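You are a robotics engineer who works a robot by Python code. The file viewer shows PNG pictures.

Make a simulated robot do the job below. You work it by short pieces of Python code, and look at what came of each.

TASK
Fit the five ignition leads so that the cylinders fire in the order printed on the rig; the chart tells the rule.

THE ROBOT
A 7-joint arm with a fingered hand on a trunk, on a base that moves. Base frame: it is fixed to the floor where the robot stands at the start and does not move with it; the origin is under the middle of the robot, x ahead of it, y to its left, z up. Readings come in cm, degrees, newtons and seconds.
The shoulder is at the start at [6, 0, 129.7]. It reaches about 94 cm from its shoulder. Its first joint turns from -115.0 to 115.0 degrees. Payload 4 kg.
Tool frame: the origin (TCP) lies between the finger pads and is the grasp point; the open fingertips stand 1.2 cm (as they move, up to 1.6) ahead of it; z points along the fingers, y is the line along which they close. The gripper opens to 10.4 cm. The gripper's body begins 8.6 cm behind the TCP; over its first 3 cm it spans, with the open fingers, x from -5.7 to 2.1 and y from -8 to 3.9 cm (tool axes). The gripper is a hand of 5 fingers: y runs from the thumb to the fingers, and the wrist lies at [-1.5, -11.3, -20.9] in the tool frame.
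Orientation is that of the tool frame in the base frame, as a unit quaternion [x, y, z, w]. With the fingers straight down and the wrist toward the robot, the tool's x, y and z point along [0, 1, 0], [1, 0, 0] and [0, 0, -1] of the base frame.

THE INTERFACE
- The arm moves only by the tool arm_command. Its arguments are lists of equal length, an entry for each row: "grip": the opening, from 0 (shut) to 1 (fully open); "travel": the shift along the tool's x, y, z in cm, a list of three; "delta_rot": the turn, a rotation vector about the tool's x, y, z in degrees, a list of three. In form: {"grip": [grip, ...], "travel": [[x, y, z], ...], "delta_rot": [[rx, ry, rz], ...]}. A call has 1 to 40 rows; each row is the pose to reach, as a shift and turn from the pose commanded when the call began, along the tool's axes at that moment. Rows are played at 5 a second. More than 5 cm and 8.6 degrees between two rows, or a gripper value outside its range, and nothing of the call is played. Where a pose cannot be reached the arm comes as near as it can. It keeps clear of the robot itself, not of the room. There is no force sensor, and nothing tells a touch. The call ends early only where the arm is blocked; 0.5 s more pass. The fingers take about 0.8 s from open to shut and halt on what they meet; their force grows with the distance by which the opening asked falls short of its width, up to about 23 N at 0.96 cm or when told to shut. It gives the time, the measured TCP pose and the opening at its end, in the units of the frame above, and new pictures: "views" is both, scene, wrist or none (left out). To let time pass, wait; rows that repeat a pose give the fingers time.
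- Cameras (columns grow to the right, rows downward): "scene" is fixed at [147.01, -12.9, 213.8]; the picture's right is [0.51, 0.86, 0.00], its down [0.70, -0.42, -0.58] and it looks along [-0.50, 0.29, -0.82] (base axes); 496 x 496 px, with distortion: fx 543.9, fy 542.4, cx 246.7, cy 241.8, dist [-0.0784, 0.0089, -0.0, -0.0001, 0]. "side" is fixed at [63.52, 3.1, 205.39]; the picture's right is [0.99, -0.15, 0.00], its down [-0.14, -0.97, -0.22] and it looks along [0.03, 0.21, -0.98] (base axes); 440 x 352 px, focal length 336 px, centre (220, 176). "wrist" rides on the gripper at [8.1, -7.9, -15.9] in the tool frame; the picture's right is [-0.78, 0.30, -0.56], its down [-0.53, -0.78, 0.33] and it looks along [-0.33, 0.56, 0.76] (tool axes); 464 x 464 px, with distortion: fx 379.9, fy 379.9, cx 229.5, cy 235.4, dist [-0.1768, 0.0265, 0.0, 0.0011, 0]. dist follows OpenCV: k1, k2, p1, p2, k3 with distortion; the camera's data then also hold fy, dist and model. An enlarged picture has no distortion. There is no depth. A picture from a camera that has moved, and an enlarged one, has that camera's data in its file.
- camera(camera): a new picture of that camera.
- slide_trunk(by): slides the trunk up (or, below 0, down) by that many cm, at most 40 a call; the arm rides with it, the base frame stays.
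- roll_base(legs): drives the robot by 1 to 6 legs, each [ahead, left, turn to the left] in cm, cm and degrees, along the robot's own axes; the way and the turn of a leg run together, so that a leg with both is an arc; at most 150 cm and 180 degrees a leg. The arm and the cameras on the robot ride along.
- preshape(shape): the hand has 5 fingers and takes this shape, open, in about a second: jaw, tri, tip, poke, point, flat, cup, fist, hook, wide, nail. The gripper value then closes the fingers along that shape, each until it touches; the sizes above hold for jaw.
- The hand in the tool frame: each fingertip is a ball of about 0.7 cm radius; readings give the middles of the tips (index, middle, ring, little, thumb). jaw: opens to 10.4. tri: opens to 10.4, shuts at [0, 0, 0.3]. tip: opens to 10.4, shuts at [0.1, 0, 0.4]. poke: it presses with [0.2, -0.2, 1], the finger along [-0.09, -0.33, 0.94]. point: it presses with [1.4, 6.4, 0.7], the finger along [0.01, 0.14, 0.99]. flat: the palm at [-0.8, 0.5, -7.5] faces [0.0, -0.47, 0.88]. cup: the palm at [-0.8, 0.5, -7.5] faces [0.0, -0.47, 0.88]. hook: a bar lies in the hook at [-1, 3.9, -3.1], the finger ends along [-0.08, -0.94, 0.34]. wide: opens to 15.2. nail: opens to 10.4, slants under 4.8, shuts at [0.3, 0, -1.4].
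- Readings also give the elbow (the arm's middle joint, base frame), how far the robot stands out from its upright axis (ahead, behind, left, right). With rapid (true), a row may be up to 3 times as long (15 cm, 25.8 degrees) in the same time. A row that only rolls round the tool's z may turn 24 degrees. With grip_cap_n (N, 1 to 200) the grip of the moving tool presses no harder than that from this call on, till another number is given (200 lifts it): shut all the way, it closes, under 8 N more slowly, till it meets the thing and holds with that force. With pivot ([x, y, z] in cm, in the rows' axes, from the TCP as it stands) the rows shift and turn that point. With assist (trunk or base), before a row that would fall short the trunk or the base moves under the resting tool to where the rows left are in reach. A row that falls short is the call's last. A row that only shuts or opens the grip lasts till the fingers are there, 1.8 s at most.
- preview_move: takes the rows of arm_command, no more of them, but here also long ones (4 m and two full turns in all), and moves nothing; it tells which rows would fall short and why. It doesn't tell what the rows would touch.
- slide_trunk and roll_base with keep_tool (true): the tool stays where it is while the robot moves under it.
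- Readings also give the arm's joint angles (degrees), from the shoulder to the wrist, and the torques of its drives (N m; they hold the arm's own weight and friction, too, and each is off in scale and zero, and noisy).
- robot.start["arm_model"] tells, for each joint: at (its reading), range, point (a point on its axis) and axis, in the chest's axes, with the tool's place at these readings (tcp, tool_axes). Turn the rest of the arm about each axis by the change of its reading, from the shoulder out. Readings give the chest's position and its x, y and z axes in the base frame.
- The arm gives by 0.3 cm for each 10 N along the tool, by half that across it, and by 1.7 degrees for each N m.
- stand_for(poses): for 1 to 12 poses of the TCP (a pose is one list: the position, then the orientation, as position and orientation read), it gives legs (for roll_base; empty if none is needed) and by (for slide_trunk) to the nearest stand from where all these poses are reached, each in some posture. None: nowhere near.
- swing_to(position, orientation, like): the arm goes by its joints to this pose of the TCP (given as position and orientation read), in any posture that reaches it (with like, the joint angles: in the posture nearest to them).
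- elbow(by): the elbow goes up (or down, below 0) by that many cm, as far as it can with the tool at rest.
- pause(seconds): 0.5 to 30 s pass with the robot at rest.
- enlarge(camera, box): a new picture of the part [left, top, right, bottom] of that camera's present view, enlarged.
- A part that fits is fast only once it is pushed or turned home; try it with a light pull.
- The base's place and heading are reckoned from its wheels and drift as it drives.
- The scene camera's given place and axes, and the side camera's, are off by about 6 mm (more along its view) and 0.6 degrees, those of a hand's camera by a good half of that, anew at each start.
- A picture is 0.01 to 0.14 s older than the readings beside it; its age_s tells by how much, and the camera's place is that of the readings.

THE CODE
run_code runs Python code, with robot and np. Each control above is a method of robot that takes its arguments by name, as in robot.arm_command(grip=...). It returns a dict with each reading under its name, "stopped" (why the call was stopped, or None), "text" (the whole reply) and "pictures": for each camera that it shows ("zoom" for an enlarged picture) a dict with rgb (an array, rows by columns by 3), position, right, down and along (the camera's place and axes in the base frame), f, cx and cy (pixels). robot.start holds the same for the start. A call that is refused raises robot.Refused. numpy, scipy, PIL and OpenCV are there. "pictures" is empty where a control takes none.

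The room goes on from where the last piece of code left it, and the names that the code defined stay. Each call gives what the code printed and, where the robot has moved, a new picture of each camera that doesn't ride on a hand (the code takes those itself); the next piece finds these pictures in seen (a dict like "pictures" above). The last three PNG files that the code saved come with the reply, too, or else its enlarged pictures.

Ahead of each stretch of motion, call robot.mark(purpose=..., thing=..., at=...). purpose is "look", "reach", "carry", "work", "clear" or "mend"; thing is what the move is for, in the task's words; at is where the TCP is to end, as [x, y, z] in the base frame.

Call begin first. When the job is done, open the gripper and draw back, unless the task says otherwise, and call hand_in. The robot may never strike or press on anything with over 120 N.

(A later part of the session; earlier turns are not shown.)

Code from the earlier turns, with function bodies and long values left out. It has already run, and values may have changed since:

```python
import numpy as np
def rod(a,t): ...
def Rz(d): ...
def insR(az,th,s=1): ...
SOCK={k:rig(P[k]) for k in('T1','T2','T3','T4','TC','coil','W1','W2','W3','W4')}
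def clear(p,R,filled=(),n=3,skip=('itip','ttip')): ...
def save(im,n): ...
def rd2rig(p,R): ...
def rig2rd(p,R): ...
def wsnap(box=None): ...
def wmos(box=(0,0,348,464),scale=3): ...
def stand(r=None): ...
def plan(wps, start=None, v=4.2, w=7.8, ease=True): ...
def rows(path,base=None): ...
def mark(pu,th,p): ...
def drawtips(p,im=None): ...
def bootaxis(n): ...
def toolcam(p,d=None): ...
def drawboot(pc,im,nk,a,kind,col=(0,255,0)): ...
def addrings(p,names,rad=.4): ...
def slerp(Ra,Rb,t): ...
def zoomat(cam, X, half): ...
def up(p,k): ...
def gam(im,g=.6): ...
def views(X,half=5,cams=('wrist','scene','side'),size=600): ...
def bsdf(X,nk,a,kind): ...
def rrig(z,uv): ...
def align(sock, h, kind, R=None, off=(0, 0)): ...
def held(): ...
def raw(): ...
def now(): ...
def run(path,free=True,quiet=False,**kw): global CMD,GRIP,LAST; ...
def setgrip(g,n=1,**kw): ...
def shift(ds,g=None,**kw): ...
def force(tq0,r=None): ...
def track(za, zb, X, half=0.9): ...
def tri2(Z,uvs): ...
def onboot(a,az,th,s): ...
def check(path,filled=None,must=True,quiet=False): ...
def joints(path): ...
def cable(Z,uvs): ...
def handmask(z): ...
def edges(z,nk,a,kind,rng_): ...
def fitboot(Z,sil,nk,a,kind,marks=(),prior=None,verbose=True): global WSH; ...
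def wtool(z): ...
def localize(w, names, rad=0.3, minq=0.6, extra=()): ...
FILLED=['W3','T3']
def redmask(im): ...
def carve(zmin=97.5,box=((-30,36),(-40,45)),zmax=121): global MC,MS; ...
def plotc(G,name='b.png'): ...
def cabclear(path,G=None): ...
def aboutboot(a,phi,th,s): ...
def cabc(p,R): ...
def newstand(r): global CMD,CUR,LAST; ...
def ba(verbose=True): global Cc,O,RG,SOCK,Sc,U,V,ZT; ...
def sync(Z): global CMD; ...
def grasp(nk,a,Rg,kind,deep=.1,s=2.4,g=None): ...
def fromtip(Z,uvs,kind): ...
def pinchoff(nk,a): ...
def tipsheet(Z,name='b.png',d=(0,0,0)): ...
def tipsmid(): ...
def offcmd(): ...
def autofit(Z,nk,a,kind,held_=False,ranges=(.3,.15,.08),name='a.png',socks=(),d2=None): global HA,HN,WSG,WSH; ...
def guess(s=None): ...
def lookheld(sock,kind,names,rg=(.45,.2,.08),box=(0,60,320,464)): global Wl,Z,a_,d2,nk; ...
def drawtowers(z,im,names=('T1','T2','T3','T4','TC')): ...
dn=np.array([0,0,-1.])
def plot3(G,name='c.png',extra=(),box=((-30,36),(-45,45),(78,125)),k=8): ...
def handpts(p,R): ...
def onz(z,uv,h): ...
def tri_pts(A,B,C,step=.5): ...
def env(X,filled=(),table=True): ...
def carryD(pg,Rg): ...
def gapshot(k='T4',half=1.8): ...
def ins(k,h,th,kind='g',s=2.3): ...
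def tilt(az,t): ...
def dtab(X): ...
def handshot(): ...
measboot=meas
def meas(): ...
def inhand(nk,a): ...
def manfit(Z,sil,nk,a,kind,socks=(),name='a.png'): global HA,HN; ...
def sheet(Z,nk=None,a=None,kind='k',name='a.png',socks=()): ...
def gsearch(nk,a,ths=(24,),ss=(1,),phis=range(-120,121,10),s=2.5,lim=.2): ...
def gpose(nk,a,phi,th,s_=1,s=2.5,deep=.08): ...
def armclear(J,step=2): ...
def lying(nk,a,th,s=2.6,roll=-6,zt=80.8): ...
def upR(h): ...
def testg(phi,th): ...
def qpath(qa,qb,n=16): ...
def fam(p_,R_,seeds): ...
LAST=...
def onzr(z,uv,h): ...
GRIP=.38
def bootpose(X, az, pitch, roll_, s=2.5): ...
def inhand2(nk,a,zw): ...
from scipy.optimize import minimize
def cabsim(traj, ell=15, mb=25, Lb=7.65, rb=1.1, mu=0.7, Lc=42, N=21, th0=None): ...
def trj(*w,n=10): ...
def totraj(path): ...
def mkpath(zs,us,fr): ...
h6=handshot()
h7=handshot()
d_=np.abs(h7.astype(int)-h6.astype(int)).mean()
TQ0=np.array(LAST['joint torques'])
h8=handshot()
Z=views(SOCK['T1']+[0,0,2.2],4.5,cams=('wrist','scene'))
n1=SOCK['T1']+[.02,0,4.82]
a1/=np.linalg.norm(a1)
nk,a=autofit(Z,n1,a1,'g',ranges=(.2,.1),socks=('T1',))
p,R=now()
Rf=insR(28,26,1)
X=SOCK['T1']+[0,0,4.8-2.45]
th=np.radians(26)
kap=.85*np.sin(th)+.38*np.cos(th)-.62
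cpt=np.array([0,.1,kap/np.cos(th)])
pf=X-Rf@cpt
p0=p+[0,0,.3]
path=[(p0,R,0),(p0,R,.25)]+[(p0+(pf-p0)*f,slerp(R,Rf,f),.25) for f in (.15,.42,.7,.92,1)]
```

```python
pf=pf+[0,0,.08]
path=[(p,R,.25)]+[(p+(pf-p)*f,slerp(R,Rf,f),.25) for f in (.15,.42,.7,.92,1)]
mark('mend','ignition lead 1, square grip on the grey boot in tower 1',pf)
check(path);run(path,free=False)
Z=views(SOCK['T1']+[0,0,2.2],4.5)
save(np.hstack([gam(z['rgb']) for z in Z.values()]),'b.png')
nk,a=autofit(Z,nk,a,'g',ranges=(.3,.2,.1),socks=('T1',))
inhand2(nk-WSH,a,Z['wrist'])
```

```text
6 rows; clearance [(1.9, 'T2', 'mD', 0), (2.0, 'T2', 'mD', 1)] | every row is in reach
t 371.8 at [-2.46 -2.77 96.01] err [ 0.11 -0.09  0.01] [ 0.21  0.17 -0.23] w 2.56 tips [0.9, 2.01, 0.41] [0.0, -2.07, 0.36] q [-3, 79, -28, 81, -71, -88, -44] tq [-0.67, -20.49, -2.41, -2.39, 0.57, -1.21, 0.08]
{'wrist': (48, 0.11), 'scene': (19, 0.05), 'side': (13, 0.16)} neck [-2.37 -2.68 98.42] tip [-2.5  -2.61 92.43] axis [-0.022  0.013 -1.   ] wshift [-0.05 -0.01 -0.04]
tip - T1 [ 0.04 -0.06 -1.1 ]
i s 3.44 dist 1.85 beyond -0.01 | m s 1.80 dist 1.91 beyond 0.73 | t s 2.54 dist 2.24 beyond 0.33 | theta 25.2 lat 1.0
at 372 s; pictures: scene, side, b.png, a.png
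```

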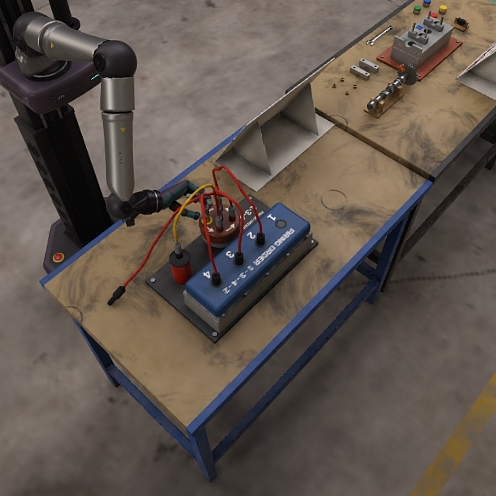

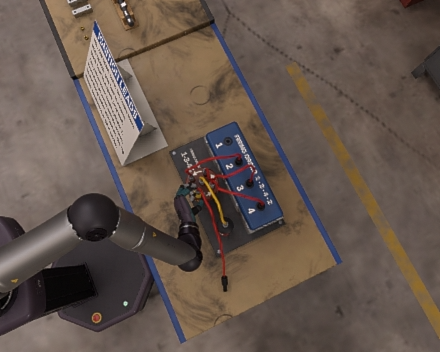

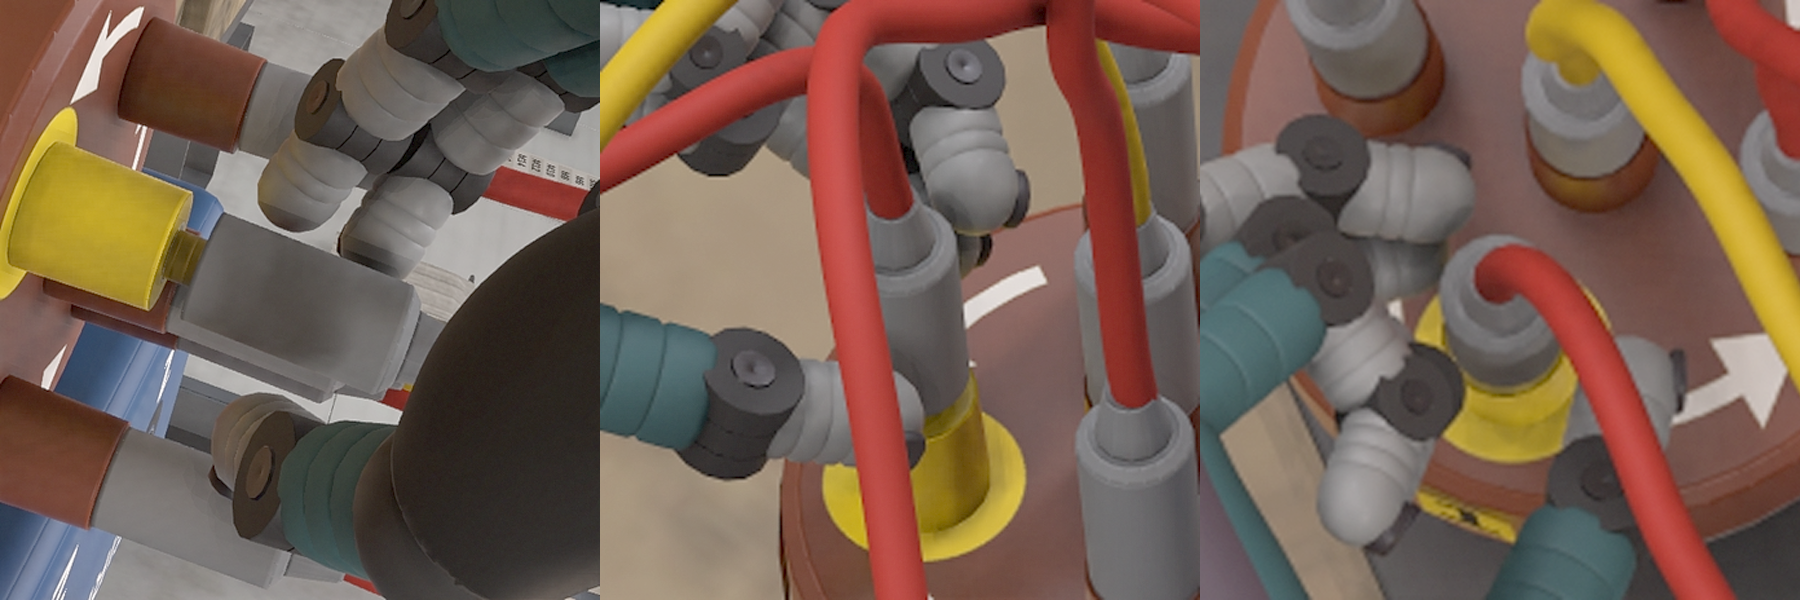

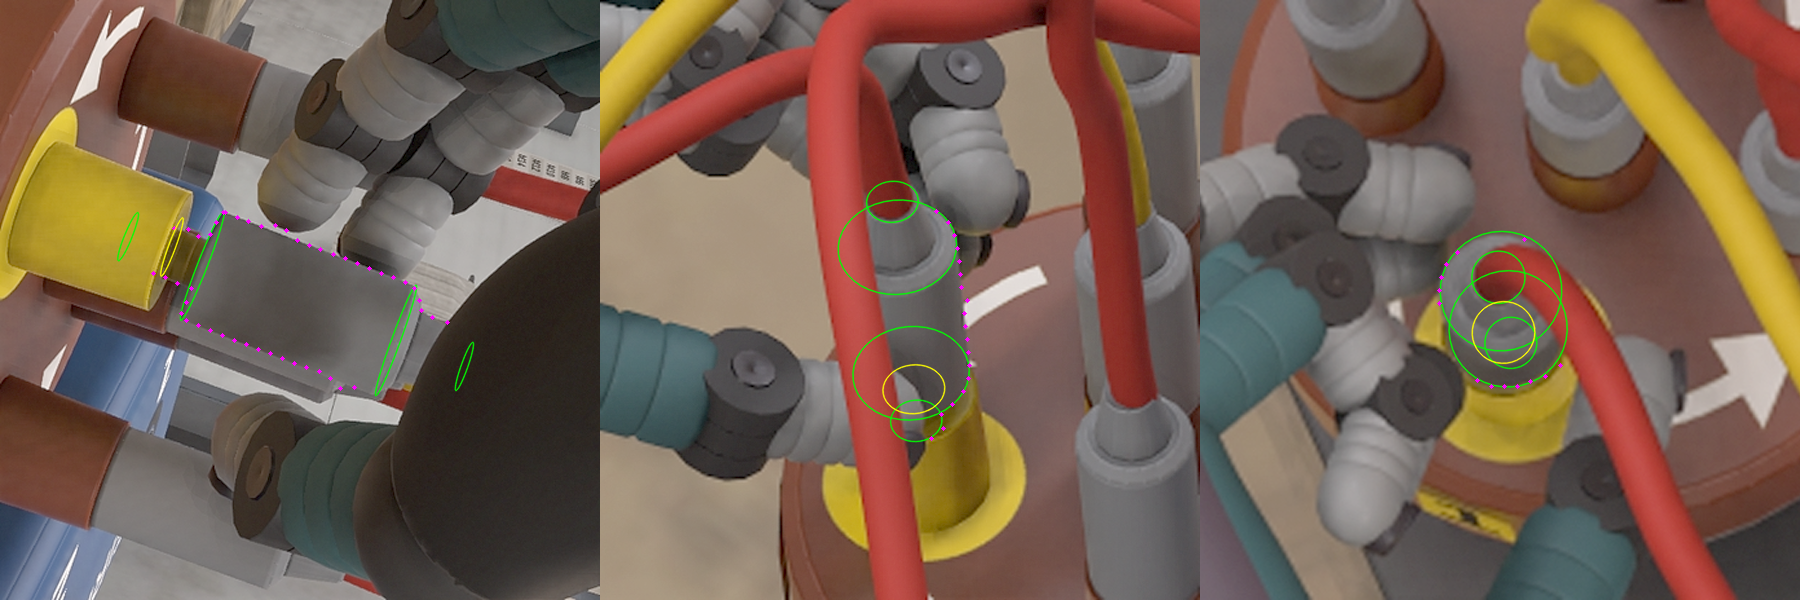

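```python
p,R=now();TQ0=np.array(LAST['joint torques'])
zh=R[:,2]*[1,1,0];zh/=np.linalg.norm(zh)
pc=p-.06*zh+.08*R[:,1]
mark('work','ignition lead 1, press the grey boot home in tower 1',pc+[0,0,-1.5])
run([(pc,R,0)],free=False);print(force(TQ0))
h0=handshot()
shift([[0,0,-d] for d in (.4,.8,1.15,1.5)])
print(force(TQ0))
g1=gapshot('T1',2.2);hh=handshot()
save(np.hstack([g1,h0,hh]),'a.png')
```

```text
t 373.2 at [-2.7  -2.54 96.01] err [-0.03  0.09  0.01] [0.41 0.32 0.08] w 0.96 tips [1.01, 1.32, 0.48] [-0.07, -1.32, 0.3] q [-3, 79, -28, 81, -71, -88, -44] tq [-0.22, -20.03, -3.35, -2.06, 0.57, -0.61, 0.11]
[-0.8  1.3  2. ]
t 374.5 at [-2.7  -2.49 95.22] err [-0.03  0.15  0.72] [ 0.77 -0.1   0.17] w 0.94 tips [0.99, 1.21, 0.31] [-0.17, -1.27, 0.24] q [-2, 81, -27, 79, -71, -88, -45] tq [0.59, -11.36, -3.92, 0.44, -0.65, 2.92, 0.32]
[-4.3  2.1 19.2]
at 375 s; pictures: scene, side, a.png
```

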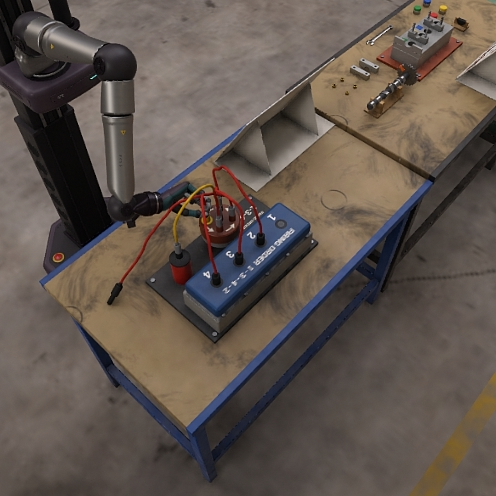

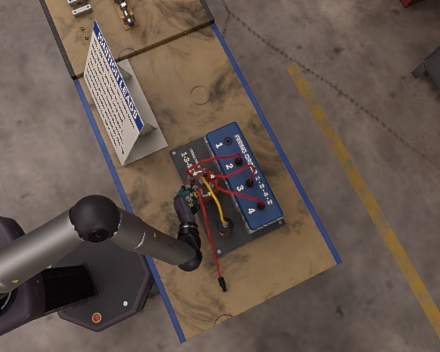

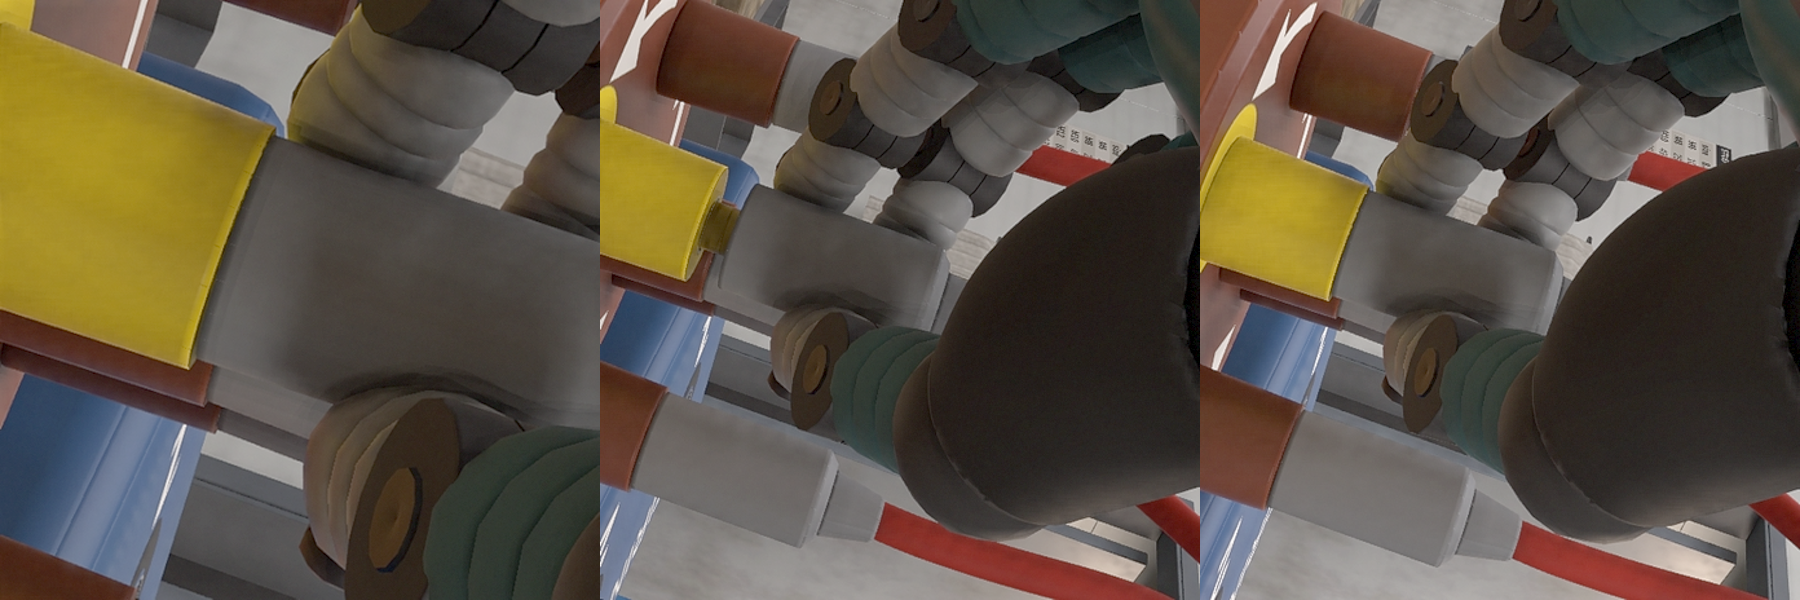

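```python
p,R=now()
mark('work','ignition lead 1, light pull on the grey boot in tower 1',p+[0,0,1.35])
shift([[0,0,d] for d in (.5,1.0,1.35)])
print(force(TQ0))
g2=gapshot('T1',2.2);hh=handshot()
save(np.hstack([g2,hh]),'a.png')
Zq=views(np.array([-5,-18,90.]),26,cams=('scene','side'),size=800)
save(np.hstack([gam(z['rgb']) for z in Zq.values()]),'b.png')
```

```text
t 375.5 at [-2.71 -2.57 95.51] err [-0.04  0.07 -0.34] [0.03 0.24 0.14] w 0.94 tips [0.91, 1.38, 0.46] [0.01, -1.15, 0.39] q [-3, 80, -27, 81, -71, -88, -45] tq [-0.72, -25.59, -3.45, -2.6, 1.28, -2.38, -0.09]
[ 1.2  1.4 -7.4]
at 376 s; pictures: scene, side, a.png, b.png
```

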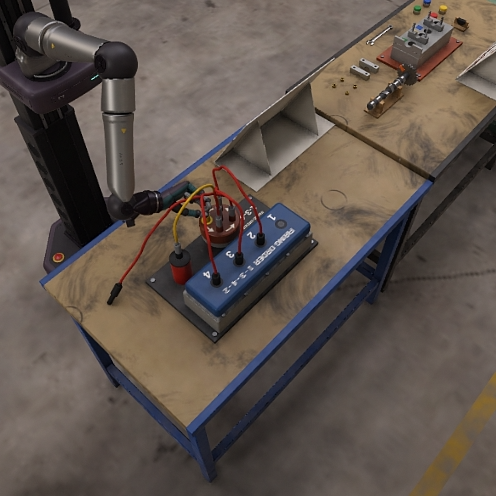

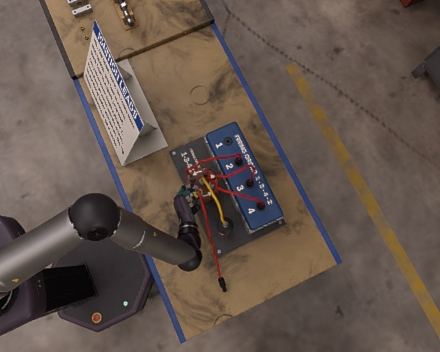

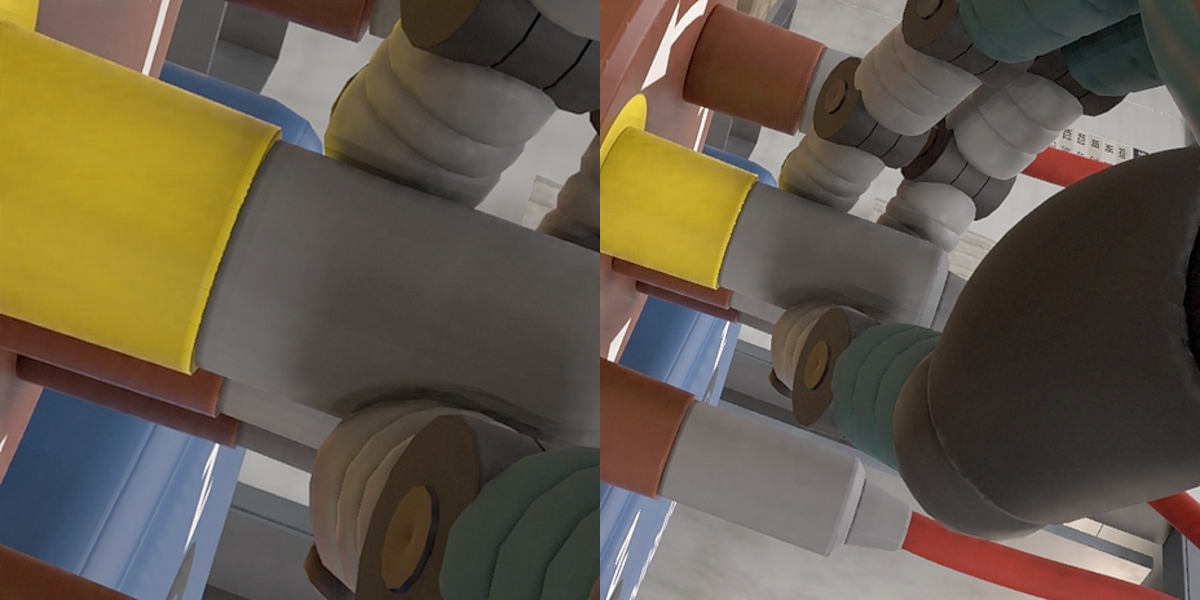

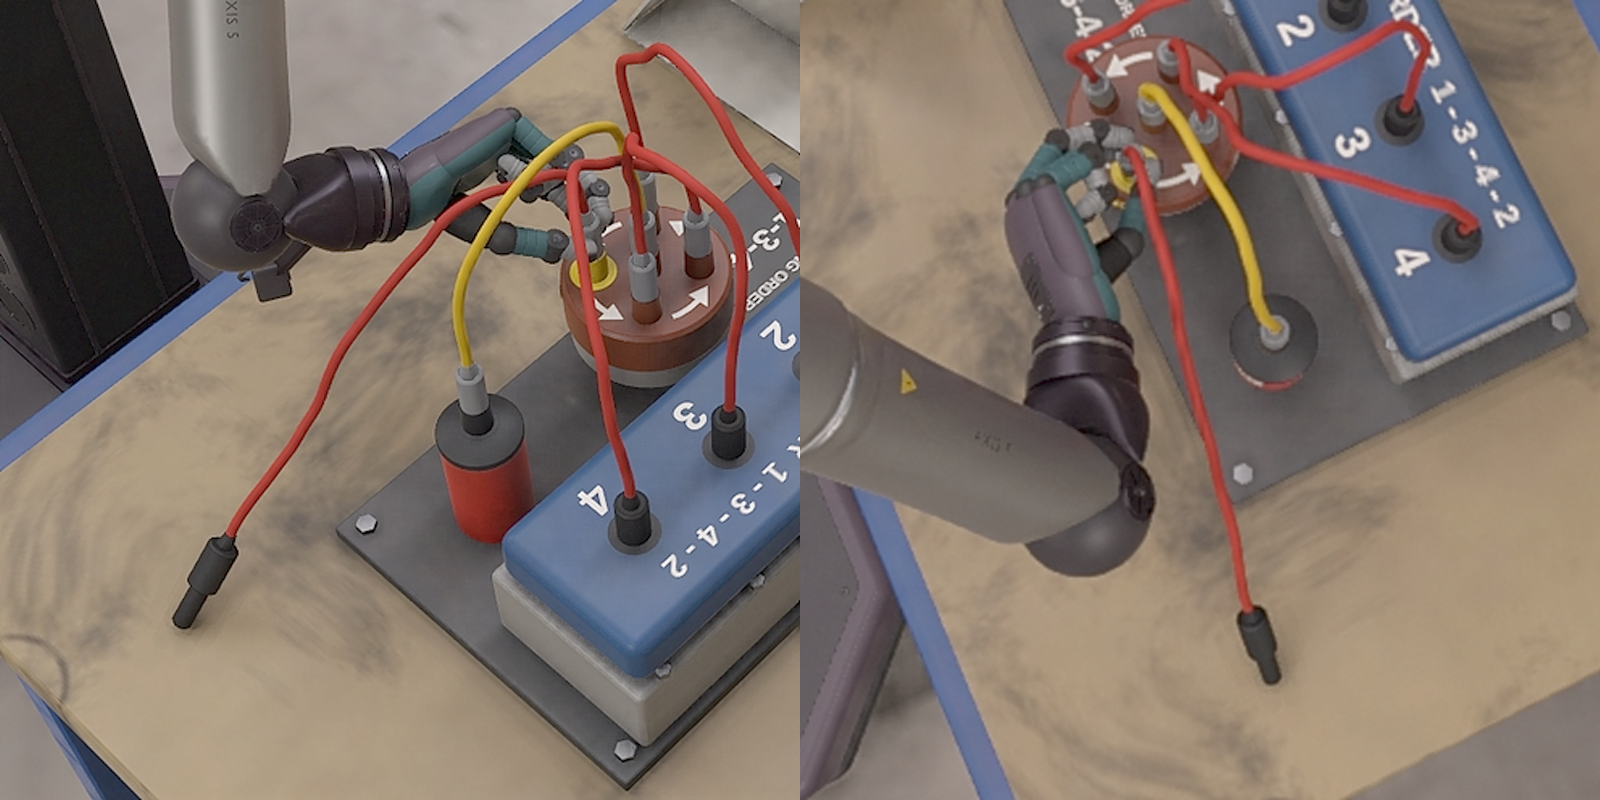

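```python
FILLED.append('T1')
nk,a=measboot(Zq,{'scene':(231,533),'side':(447,606)},{'scene':(181,622),'side':(473,680)},'k','a.png',cams=('scene','side'))
Bk=(nk.copy(),a.copy())
CAB=carve(zmin=87.5)
gsearch(nk,a,ths=(22,28),ss=(1,),phis=range(-30,121,15),s=2.4,lim=0.0)
plot3(CAB)
```

```text
{'scene': (61, 0.12), 'side': (58, 0.14)} neck [ -7.76 -31.26  86.12] tip [ -8.34 -36.49  80.57] axis [-0.076 -0.684 -0.726] wshift [0. 0. 0.]
1 22 -30 h 113 [(2.8, 'table', 'ttip'), (7.0, 'plate', 'ttip')] cab 1.1 rD []
1 22 -15 h 98 [(3.2, 'table', 'ttip'), (7.4, 'plate', 'ttip')] cab 1.1 rD []
1 22 0 h 83 [(3.2, 'table', 'itip'), (7.9, 'plate', 'ttip')] cab 1.1 rD []
1 22 15 h 68 [(2.8, 'table', 'itip'), (8.3, 'plate', 'ttip')] cab 1.2 rD []
1 22 30 h 53 [(2.5, 'table', 'itip'), (8.1, 'plate', 'itip')] cab 1.3 rD [(32, [22, 95, -39, 40, -117, -83, -40])]
1 22 45 h 38 [(2.2, 'table', 'itip'), (7.4, 'plate', 'mD')] cab 1.5 rD [(47, [24, 86, -24, 59, -117, -64, -48])]
1 22 60 h 23 [(2.0, 'table', 'itip'), (6.6, 'plate', 'mD')] cab 1.7 lD [(54, [23, 83, -24, 72, 84, 56, 117])]
1 22 75 h 8 [(1.8, 'table', 'iDIP'), (5.8, 'plate', 'mD')] cab 1.8 lD [(62, [49, 81, 13, 81, 79, 27, 97])]
1 22 90 h -6 [(1.3, 'table', 'iPIP'), (5.1, 'plate', 'mD')] cab 1.8 lD [(47, [8, 93, -36, 87, -36, -68, -82])]
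1 22 105 h -21 [(0.6, 'table', 'iPIP'), (4.3, 'plate', 'mP')] cab 1.8 lD [(49, [20, 90, -16, 88, -26, -65, -105])]
1 28 -30 h 113 [(2.8, 'table', 'ttip'), (7.0, 'plate', 'ttip')] cab 0.5 lD []
1 28 -15 h 98 [(3.2, 'table', 'ttip'), (7.4, 'plate', 'ttip')] cab 0.6 lD []
1 28 0 h 83 [(3.2, 'table', 'itip'), (7.9, 'plate', 'ttip')] cab 0.7 rD []
1 28 15 h 68 [(2.9, 'table', 'itip'), (8.3, 'plate', 'ttip')] cab 0.8 rD [(8, [29, 104, -11, 10, 20, 97, 157])]
1 28 30 h 53 [(2.6, 'table', 'itip'), (7.9, 'plate', 'mD')] cab 0.9 rD [(2, [45, 92, 33, 43, -20, 70, 170])]
1 28 45 h 38 [(2.3, 'table', 'itip'), (7.2, 'plate', 'mD')] cab 1.0 lD [(38, [9, 95, -54, 60, -89, -77, -46])]
1 28 60 h 23 [(2.0, 'table', 'itip'), (6.4, 'plate', 'mD')] cab 1.1 lD [(47, [7, 92, -48, 73, -75, -68, -55])]
1 28 75 h 8 [(1.8, 'table', 'itip'), (5.6, 'plate', 'mD')] cab 1.1 lD [(69, [40, 78, 5, 82, 89, 28, 101])]
1 28 90 h -6 [(1.5, 'table', 'iDIP'), (5.0, 'plate', 'mD')] cab 1.2 lD [(47, [-2, 97, -45, 88, -31, -67, -68])]
1 28 105 h -21 [(1.0, 'table', 'iPIP'), (4.1, 'plate', 'mP')] cab 1.2 lD [(56, [20, 87, -14, 90, -24, -59, -104])]
1 28 120 h -36 [(0.5, 'table', 'iPIP'), (3.0, 'plate', 'mP')] cab 1.2 lD [(47, [23, 92, -4, 88, -10, -68, -115])]
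at 376 s; pictures: a.png, c.png
```

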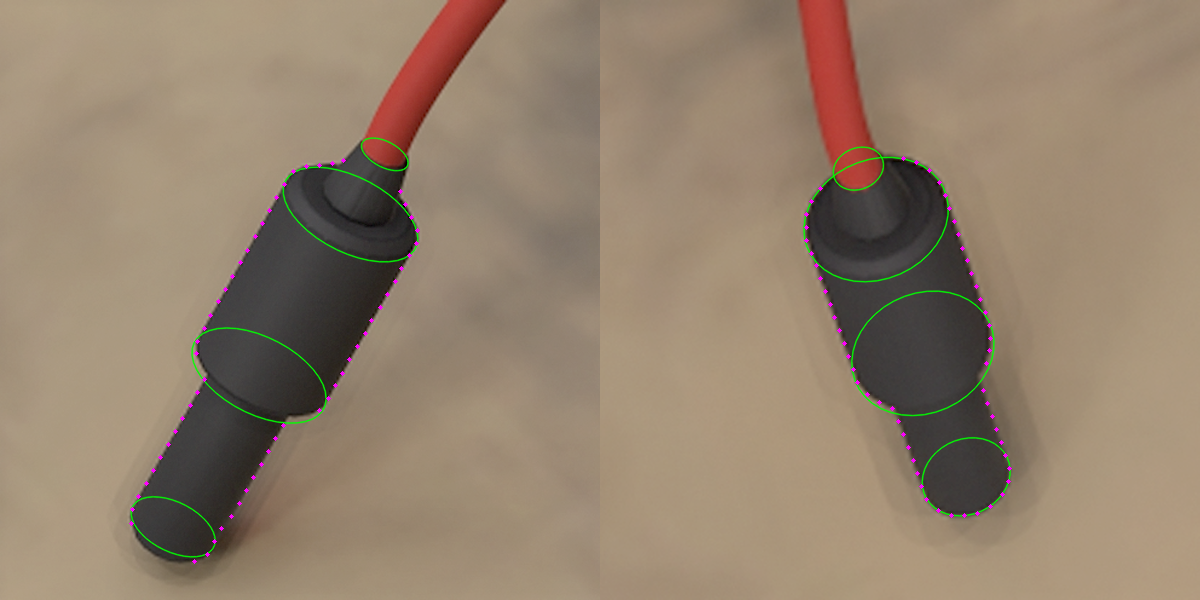

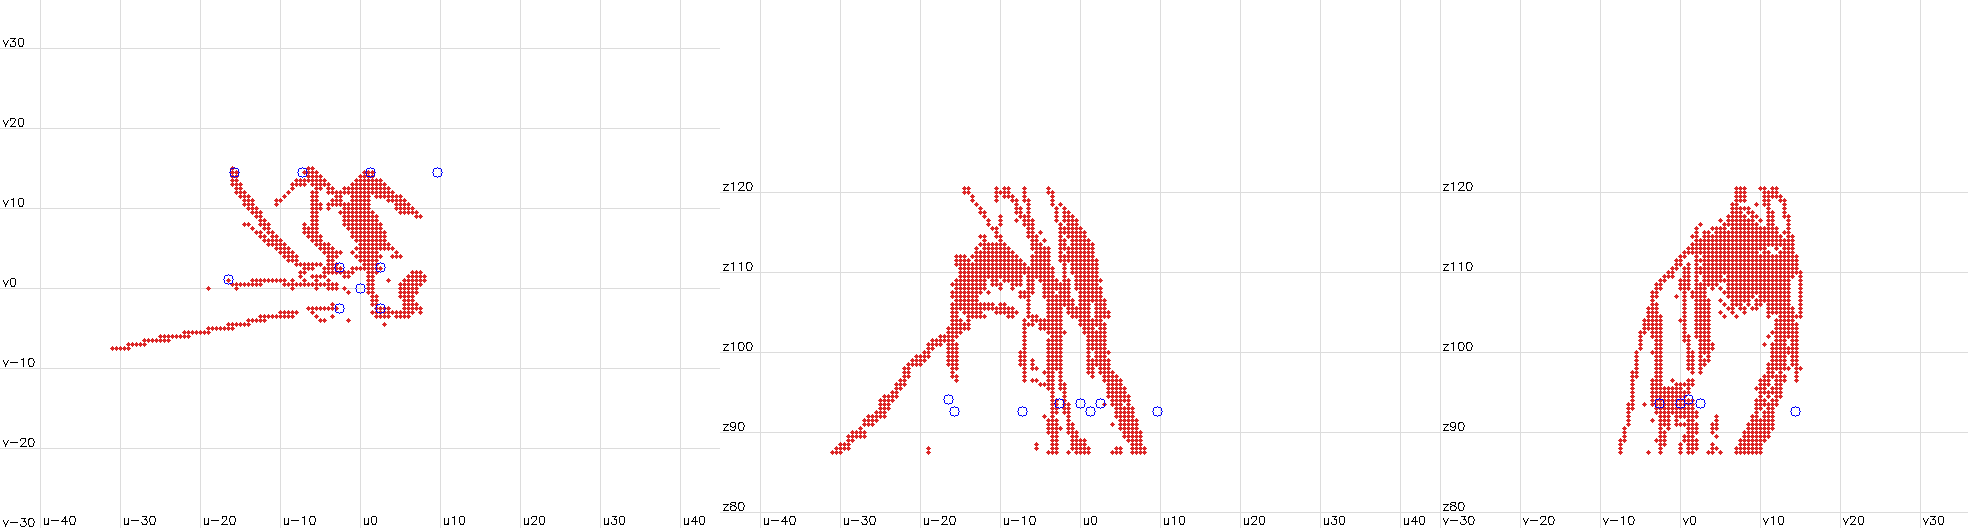

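```python
def ptrans(T,d):
    for a_,b_ in zip(T[:-1],T[1:]):
        d=d-(d@b_)/(1+a_@b_)*(a_+b_)
    return d
OBS=np.array([[-2.6,2.5,z] for z in np.arange(93,108,1.)]+[[0,0,z] for z in np.arange(93,106,1.)]+[[-2+v,2.3,108+min(v,4)*.8] for v in np.arange(0,10,1.)])
def rodsim(poses,gj=1.,ell=18,N=21,Lc=42,T=None,tw0=0):
    h=Lc/N;EI=ell**3;A=SOCK['T1']+[0,0,4.35];up_=np.array([0,0,1.]);out=[];tw=None;ref=None
    if T is None:
        t=np.linspace(1.3,-1,N);T=np.c_[-.15*np.cos(t),-np.cos(t),np.sin(t)]
    for (B,aB,dB) in poses:
        def ang(TT):
            d=ptrans(TT,np.array([1.,0,0]));return np.arctan2(np.cross(d,dB)@aB,d@dB)
        def f(y,g_=gj):
            Y=y.reshape(N,3);nr=np.linalg.norm(Y,axis=1)[:,None];t=Y/nr;TT=np.vstack([up_,t,aB]);X=A+h*np.cumsum(t,0)
            c=(TT[1:]*TT[:-1]).sum(1);k=np.r_[2,np.ones(N-1),2]*EI/h
            E=(k*2*(1-c)/(1+c)).sum();dc=-k*4/(1+c)**2;G=dc[:-1,None]*TT[:-2]+dc[1:,None]*TT[2:]
            e=X[-1]-B;GX=np.zeros((N,3));GX[:,2]=h;GX[-1]+=2000*e;E+=h*X[:,2].sum()+1000*e@e
            D=X[:,None]-OBS;dn_=np.linalg.norm(D,axis=2);pen=np.maximum(1.4-dn_,0);E+=150*(pen**2).sum();GX-=(300*pen[...,None]*D/dn_[...,None]).sum(1)
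            G+=h*np.cumsum(GX[::-1],0)[::-1]
            w=0
            if ref is not None:
                w=tw+((ang(TT)-ref-tw+np.pi)%(2*np.pi)-np.pi);E+=g_*EI/2/Lc*w*w
                kb=2*np.cross(TT[:-1],TT[1:])/(1+c)[:,None];G+=g_*EI/Lc*w*.5*(kb[:-1]+kb[1:])
            G=(G-t*(G*t).sum(1)[:,None])/nr;E+=50*((nr-1)**2).sum();G+=100*(nr-1)*t
            f.st=(t,X,w,TT);return E,G.ravel()
        r=minimize(f,T.ravel(),jac=True,method='L-BFGS-B',options={'maxiter':500,'maxcor':30});f(r.x);T,X,w,TT=f.st
        if ref is None:ref=ang(TT)-tw0;w=tw0
        tw=w;M=2/h*np.cross(TT[-2],TT[-1]);D=np.linalg.norm(X[:,None]-X,axis=2)+100*(np.abs(np.arange(N)[:,None]-np.arange(N))<4)
        out.append((np.vstack([A,X]),w,M,D.min()))
    return out
def mkcarry(phi,hW=-36,rad=0):
    pg,Rg,n_=gpose(*Bk,phi,24,1,2.4,.2);hn=Rg.T@(Bk[0]-pg);ha=Rg.T@Bk[1]
    c=np.cross(Bk[1],dn);Ru=rod(c/np.linalg.norm(c),np.arccos(-Bk[1][2]))@Rg;h0=np.degrees(np.arctan2(Ru[1,2],Ru[0,2]))
    U=lambda h:Rz(h-h0)@Ru
    pe=SOCK['W1']+[0,0,1.2]-U(hW)@(hn+7.65*ha)
    w=[(pg+[-1.5,3,4],slerp(Rg,U(h0),.3),0,2.6),(np.array([-14.-rad*.5,-22,94]),slerp(Rg,U(h0*.6),.9),0),(np.array([-17.-rad,-10,99.5]),U(min(h0,5)),0),(np.array([-15.-rad,3,102]),U(-14),0),(np.array([-6,10,103.5]),U(-26),0),(np.array([5,11,103.5]),U(hW+3),0),(pe+[-1.5,.2,1.6],U(hW),0,2.4),(pe,U(hW),0,1.4)]
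    return plan(w,start=(pg,Rg),v=3.6),pg,Rg,hn,ha
import time;t0_=time.time()
pa_,pg,Rg,hn,ha=mkcarry(50)
poses=[(a_+b_@hn,b_@ha,b_[:,1]) for a_,b_,_ in [(pg,Rg,0)]+pa_]
for gj in (.4,1.):
    o=rodsim(poses,gj)
    print(gj,time.time()-t0_);print('twist',[int(np.degrees(x[1])) for x in o][::2]);print('bend',[round(float(np.linalg.norm(x[2])),2) for x in o][::2]);print('self',[round(float(x[3]),1) for x in o][::2])
    plot3(CAB[::3],'a%d.png'%(gj*10),extra=[(np.vstack([np.linspace(a_,b_,6) for a_,b_ in zip(x[0][:-1],x[0][1:])]),c) for x,c in zip([o[i] for i in (0,8,12,16,20,-1)],[(0,0,0),(0,150,0),(0,0,255),(200,150,0),(200,0,200),(0,170,170)])])
```

```text
0.4 1.7596571445465088
twist [0, -6, -14, -24, -42, -68, -103, -148, -194, -244, -299, -336, -361, -371]
bend [0.03, 0.03, 0.01, 0.01, 0.0, 0.01, 0.01, 0.01, 0.01, 0.01, 0.01, 0.02, 0.03, 0.03]
self [7.7, 7.8, 7.8, 7.8, 7.7, 7.6, 7.6, 7.5, 7.5, 7.5, 7.6, 7.7, 7.7, 7.7]
1.0 3.6151037216186523
twist [0, -5, -13, -24, -41, -66, -96, -134, -171, -205, -246, -287, -330, -353]
bend [0.03, 0.03, 0.01, 0.01, 0.01, 0.01, 0.02, 0.01, 0.01, 0.0, 0.01, 0.02, 0.01, 0.02]
self [7.7, 7.8, 7.8, 7.8, 7.7, 7.6, 7.5, 7.5, 7.5, 7.4, 7.4, 7.5, 7.6, 7.6]
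at 376 s; pictures: a4.png, a10.png
```

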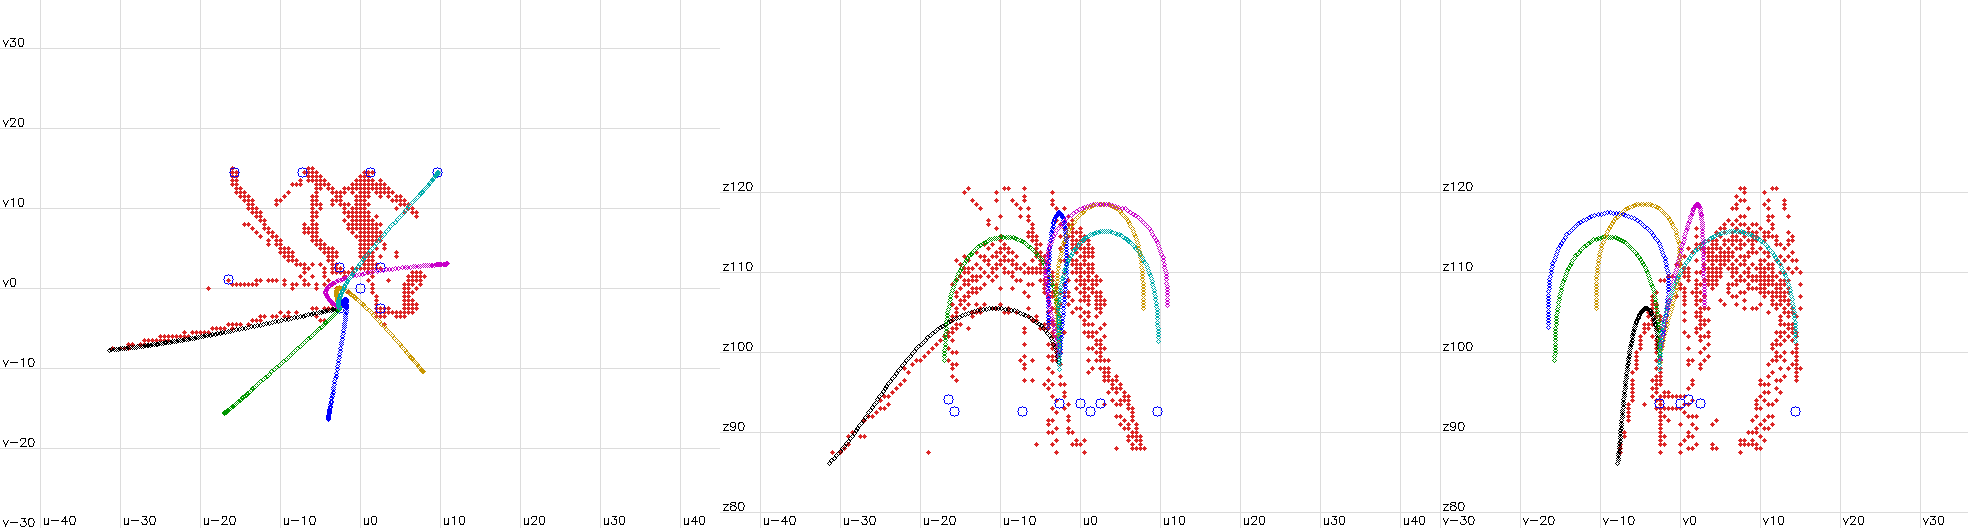

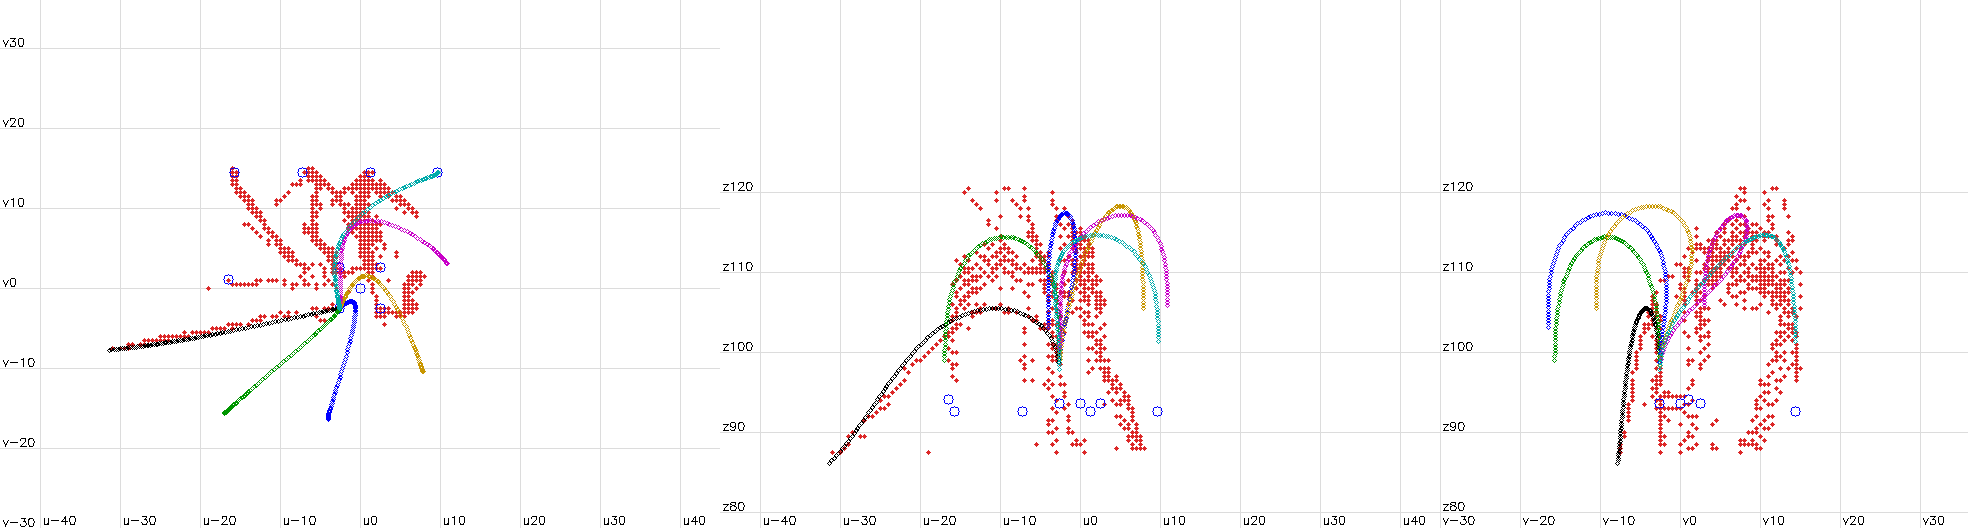

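```python
p,R=now();p0=p+[0,0,-.35]
zh=R[:,2]*[1,1,0];zh/=np.linalg.norm(zh)
def mkreach(phi):
    pg,Rg,n_=gpose(*Bk,phi,24,1,2.4,.2)
    w=[(p0-3.5*zh+[0,0,.2],R,.3,2.0),(np.array([-11.5,-10,95.5]),slerp(R,Rg,.15),.38),(np.array([-15.,-24,92]),slerp(R,Rg,.7),.44),(pg-6*n_+[0,0,.6],Rg,.45,3),(pg-3.2*n_,Rg,.45,1.8)]
    global GRIP;G_=GRIP;GRIP=.27;o=plan(w,start=(p0,R));GRIP=G_;return o,pg,Rg,n_
for phi in (50,60,70,80):
    pr,pg,Rg,n_=mkreach(phi);pc_,_,_,hn,ha=mkcarry(phi)
    print(phi,n_.round(2),len(pr),len(pc_));cabclear(pr)
    allp=pr[1::2]+[(pg,Rg,.3)]+pc_
    print(robot.preview_move(**rows(allp[:40]))['text'].split('\n')[0][:250],len(allp))
    J=joints(pr+[(pg,Rg,.3)]+pc_);print(J[len(pr)::6].round().astype(int).tolist())
```

```text
50 [ 0.81  0.38 -0.44] 16 27
cable: 0.1ttip 1.4ttip 4.3ttip 7.4tP 7.3tIP 7.1tIP 7.0ttip 6.5ttip 6.2ttip 5.8ttip 5.8ttip 6.1ttip 6.0ttip 4.9ttip 4.2ttip 4.0ttip
every row is in reach 36
[[10, 94, -51, 64, -84, -75, -53, 0], [16, 84, -38, 85, -79, -100, -59, 0], [-3, 65, -16, 128, -42, -90, -71, 0], [-21, 59, 5, 109, 15, -59, -83, 0], [-20, 73, 2, 71, 27, -38, -93, 0]]
60 [ 0.9   0.27 -0.34] 16 27
cable: 0.1ttip 1.4ttip 4.2ttip 7.4tP 7.5tIP 7.3tIP 7.0ttip 6.6ttip 6.5ttip 6.1ttip 6.0ttip 6.2ttip 6.1ttip 5.0ttip 4.3ttip 4.1ttip
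every row is in reach 36
[[9, 93, -48, 72, -74, -71, -59, 0], [15, 83, -36, 91, -74, -98, -60, 0], [-4, 65, -16, 128, -41, -89, -71, 0], [-21, 59, 5, 108, 15, -59, -83, 0], [-20, 73, 1, 71, 27, -38, -93, 0]]
70 [ 0.96  0.14 -0.24] 15 27
cable: 0.1ttip 1.6ttip 4.8ttip 7.6tIP 7.6tIP 7.3ttip 6.9ttip 6.9ttip 6.5ttip 6.2ttip 6.2ttip 6.3ttip 5.1ttip 4.4ttip 4.1ttip
every row is in reach 35
[[8, 92, -44, 79, -63, -67, -66, 0], [15, 82, -34, 96, -69, -97, -62, 0], [-4, 65, -16, 128, -40, -89, -72, 0], [-21, 59, 5, 108, 15, -59, -83, 0], [-20, 73, 1, 71, 27, -38, -93, 0]]
80 [ 0.99  0.02 -0.12] 15 27
cable: 0.1ttip 1.5ttip 4.8ttip 7.7tIP 7.7tIP 7.4ttip 7.1ttip 7.1ttip 6.8ttip 6.3ttip 6.2ttip 6.3ttip 5.2ttip 4.5ttip 4.2ttip
every row is in reach 35
[[8, 91, -39, 84, -50, -65, -74, 0], [15, 80, -32, 100, -63, -95, -63, 0], [-4, 65, -15, 128, -39, -89, -72, 0], [-21, 59, 5, 108, 15, -59, -83, 0], [-20, 73, 2, 71, 27, -38, -93, 0]]
at 376 s; pictures: scene, side
```

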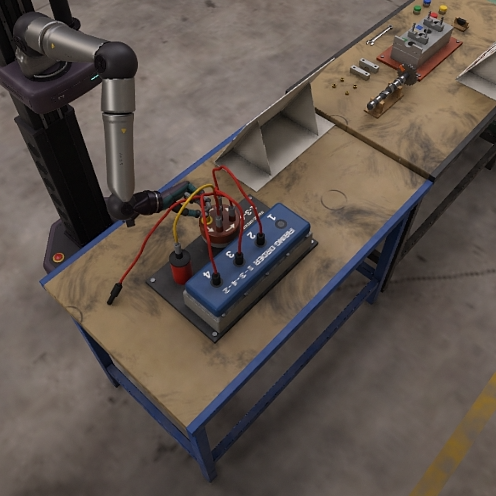

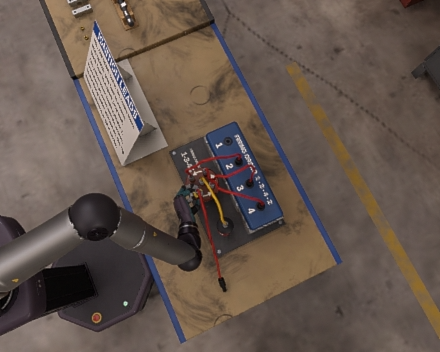

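```python
pr,pg,Rg,n_=mkreach(62)
print([clear(a_,b_,FILLED,1,skip=())[0] for a_,b_,_ in pr]);armclear(joints(pr),3)
check(pr)
mark('clear','ignition lead 1, grey boot in tower 1',pr[3][0])
run([(p0,R,0),(p0,R,.27)],free=False)
mark('reach','ignition lead 1, black boot',pg)
run(pr)
Z=views(Bk[0]+3.8*Bk[1],5)
nk,a=autofit(Z,*Bk,'k',ranges=(.4,.2,.1))
```

```text
[(0.4, 'T1', 'ttip'), (1.8, 'T1', 'ttip'), (4.6, 'dist', 'itip'), (7.9, 'dist', 'itip'), (9.6, 'coilb', 'ttip'), (10.5, 'coilb', 'ttip'), (11.0, 'table', 'itip'), (9.6, 'table', 'itip'), (8.6, 'table', 'itip'), (7.6, 'table', 'itip'), (6.4, 'table', 'itip'), (4.6, 'table', 'itip'), (3.5, 'table', 'itip'), (3.1, 'table', 'itip'), (2.9, 'table', 'itip')]
el[-25, -6, 135] ch34 tb20 cab5 | el[-26, -7, 137] ch38 tb22 cab14 | el[-25, -9, 136] ch40 tb24 cab21 | el[-25, -12, 133] ch40 tb23 cab22 | el[-25, -13, 129] ch39 tb20 cab20
15 rows; clearance [(1.8, 'T1', 'mD', 0), (3.2, 'T1', 'mD', 1)] | every row is in reach
t 377.2 at [-2.68 -2.55 95.49] err [-0.02  0.08 -0.01] [ 0.07 -0.11  0.13] w 2.98 tips [0.97, 1.98, 0.35] [0.05, -2.12, 0.33] q [-3, 80, -27, 80, -71, -88, -45] tq [-1.68, -21.24, -2.21, -1.75, 0.46, -1.15, 0.11]
t 381.4 at [-10.9  -33.56  85.39] err [ 0.07  0.08 -0.12] [ 0.2  -0.23  0.21] w 4.54 tips [0.87, 2.95, 0.43] [-0.03, -3.03, 0.25] q [9, 91, -48, 79, -71, -72, -65] tq [-2.06, -19.84, -5.18, 0.17, 0.39, -0.4, 0.1]
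{'wrist': (66, 0.07), 'scene': (69, 0.12), 'side': (57, 0.22)} neck [ -7.74 -31.24  86.06] tip [ -8.36 -36.46  80.5 ] axis [-0.082 -0.682 -0.726] wshift [ 0.03 -0.04  0.13]
at 381 s; pictures: scene, side, a.png
```

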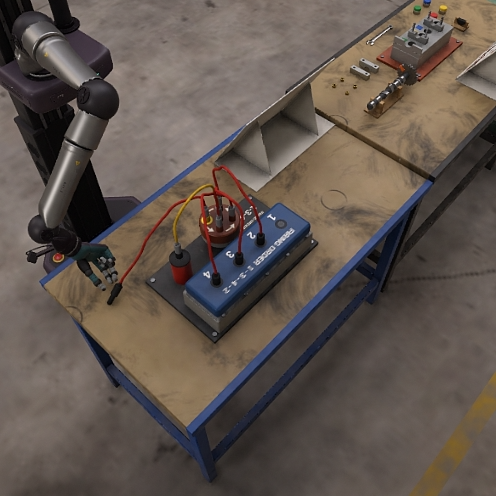

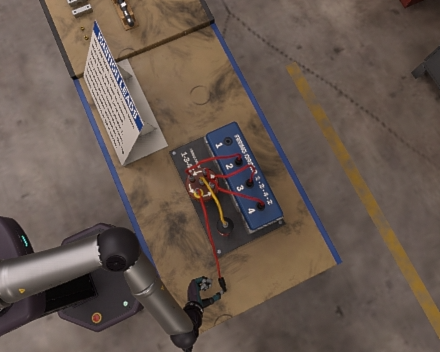

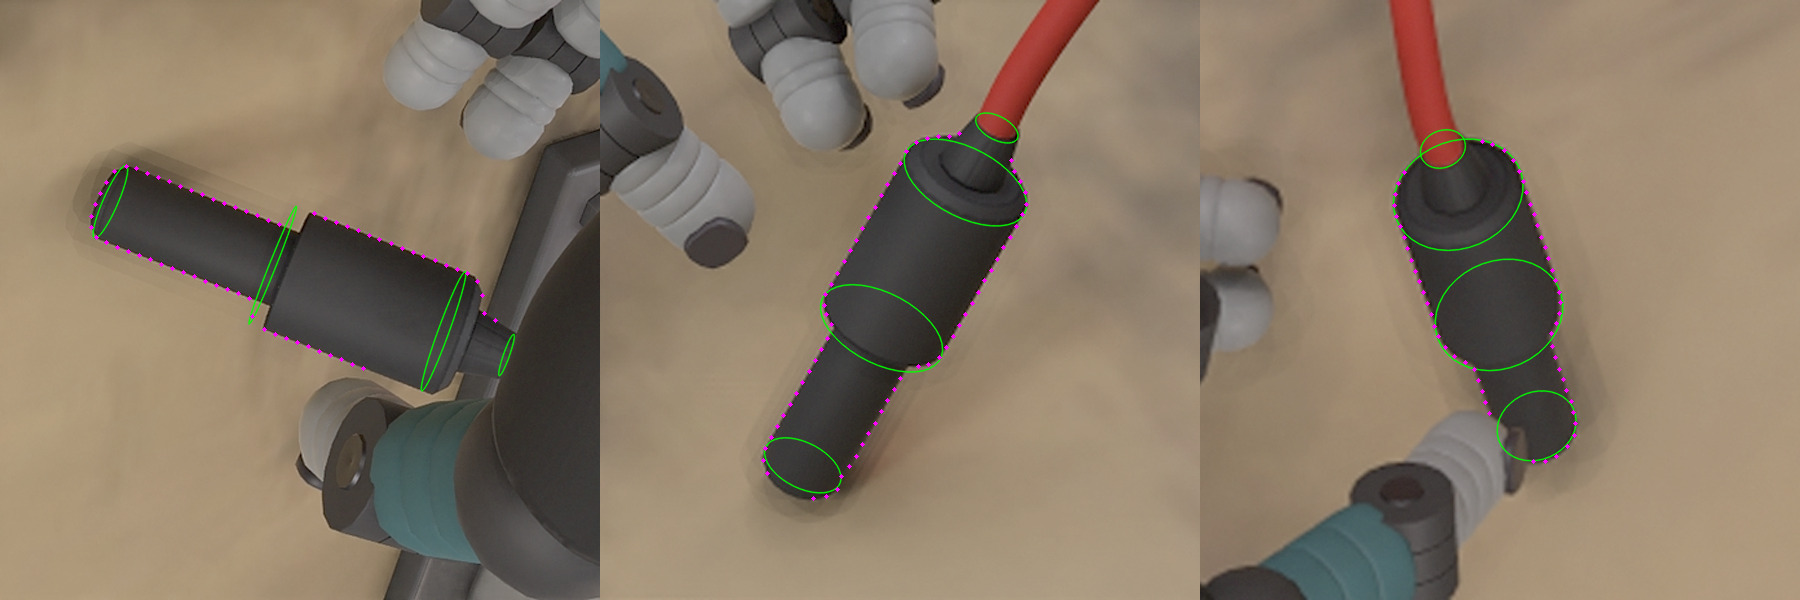

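```python
Bk=(nk.copy(),a.copy())
pg,Rg,n_=gpose(nk,a,62,24,1,2.4,.2);pg=pg-np.array([.06,.02,.04])
mark('reach','ignition lead 1, black boot',pg)
path=[(pg-2.4*n_,Rg,.45),(pg-1.2*n_,Rg,.42),(pg-.35*n_,Rg,.37),(pg,Rg,.33)]
check(path);run(path)
Z=views(Bk[0]+3.8*Bk[1],5)
nk,a=autofit(Z,*Bk,'k',ranges=(.25,.1))
inhand2(nk-WSH,a,Z['wrist'])
```

```text
4 rows; clearance [(2.1, 'table', 'iDIP', 3), (2.2, 'table', 'iDIP', 2)] | every row is in reach
t 382.8 at [ -8.05 -32.86  84.28] err [ 0.04  0.01 -0.09] [ 0.16 -0.18  0.19] w 3.43 tips [0.78, 2.37, 0.38] [-0.04, -2.38, 0.31] q [8, 92, -47, 74, -71, -69, -60] tq [-1.54, -20.3, -4.99, -0.6, 0.45, -0.49, 0.11]
{'wrist': (71, 0.09), 'scene': (61, 0.12), 'side': (30, 0.19)} neck [ -7.71 -31.25  86.08] tip [ -8.34 -36.46  80.52] axis [-0.083 -0.681 -0.727] wshift [-0.02  0.01  0.08]
i s 3.22 dist 2.46 beyond -0.01 | m s 1.83 dist 2.56 beyond 0.59 | t s 2.43 dist 2.30 beyond 0.26 | theta 23.7 lat 0.1
at 383 s; pictures: scene, side, a.png
```

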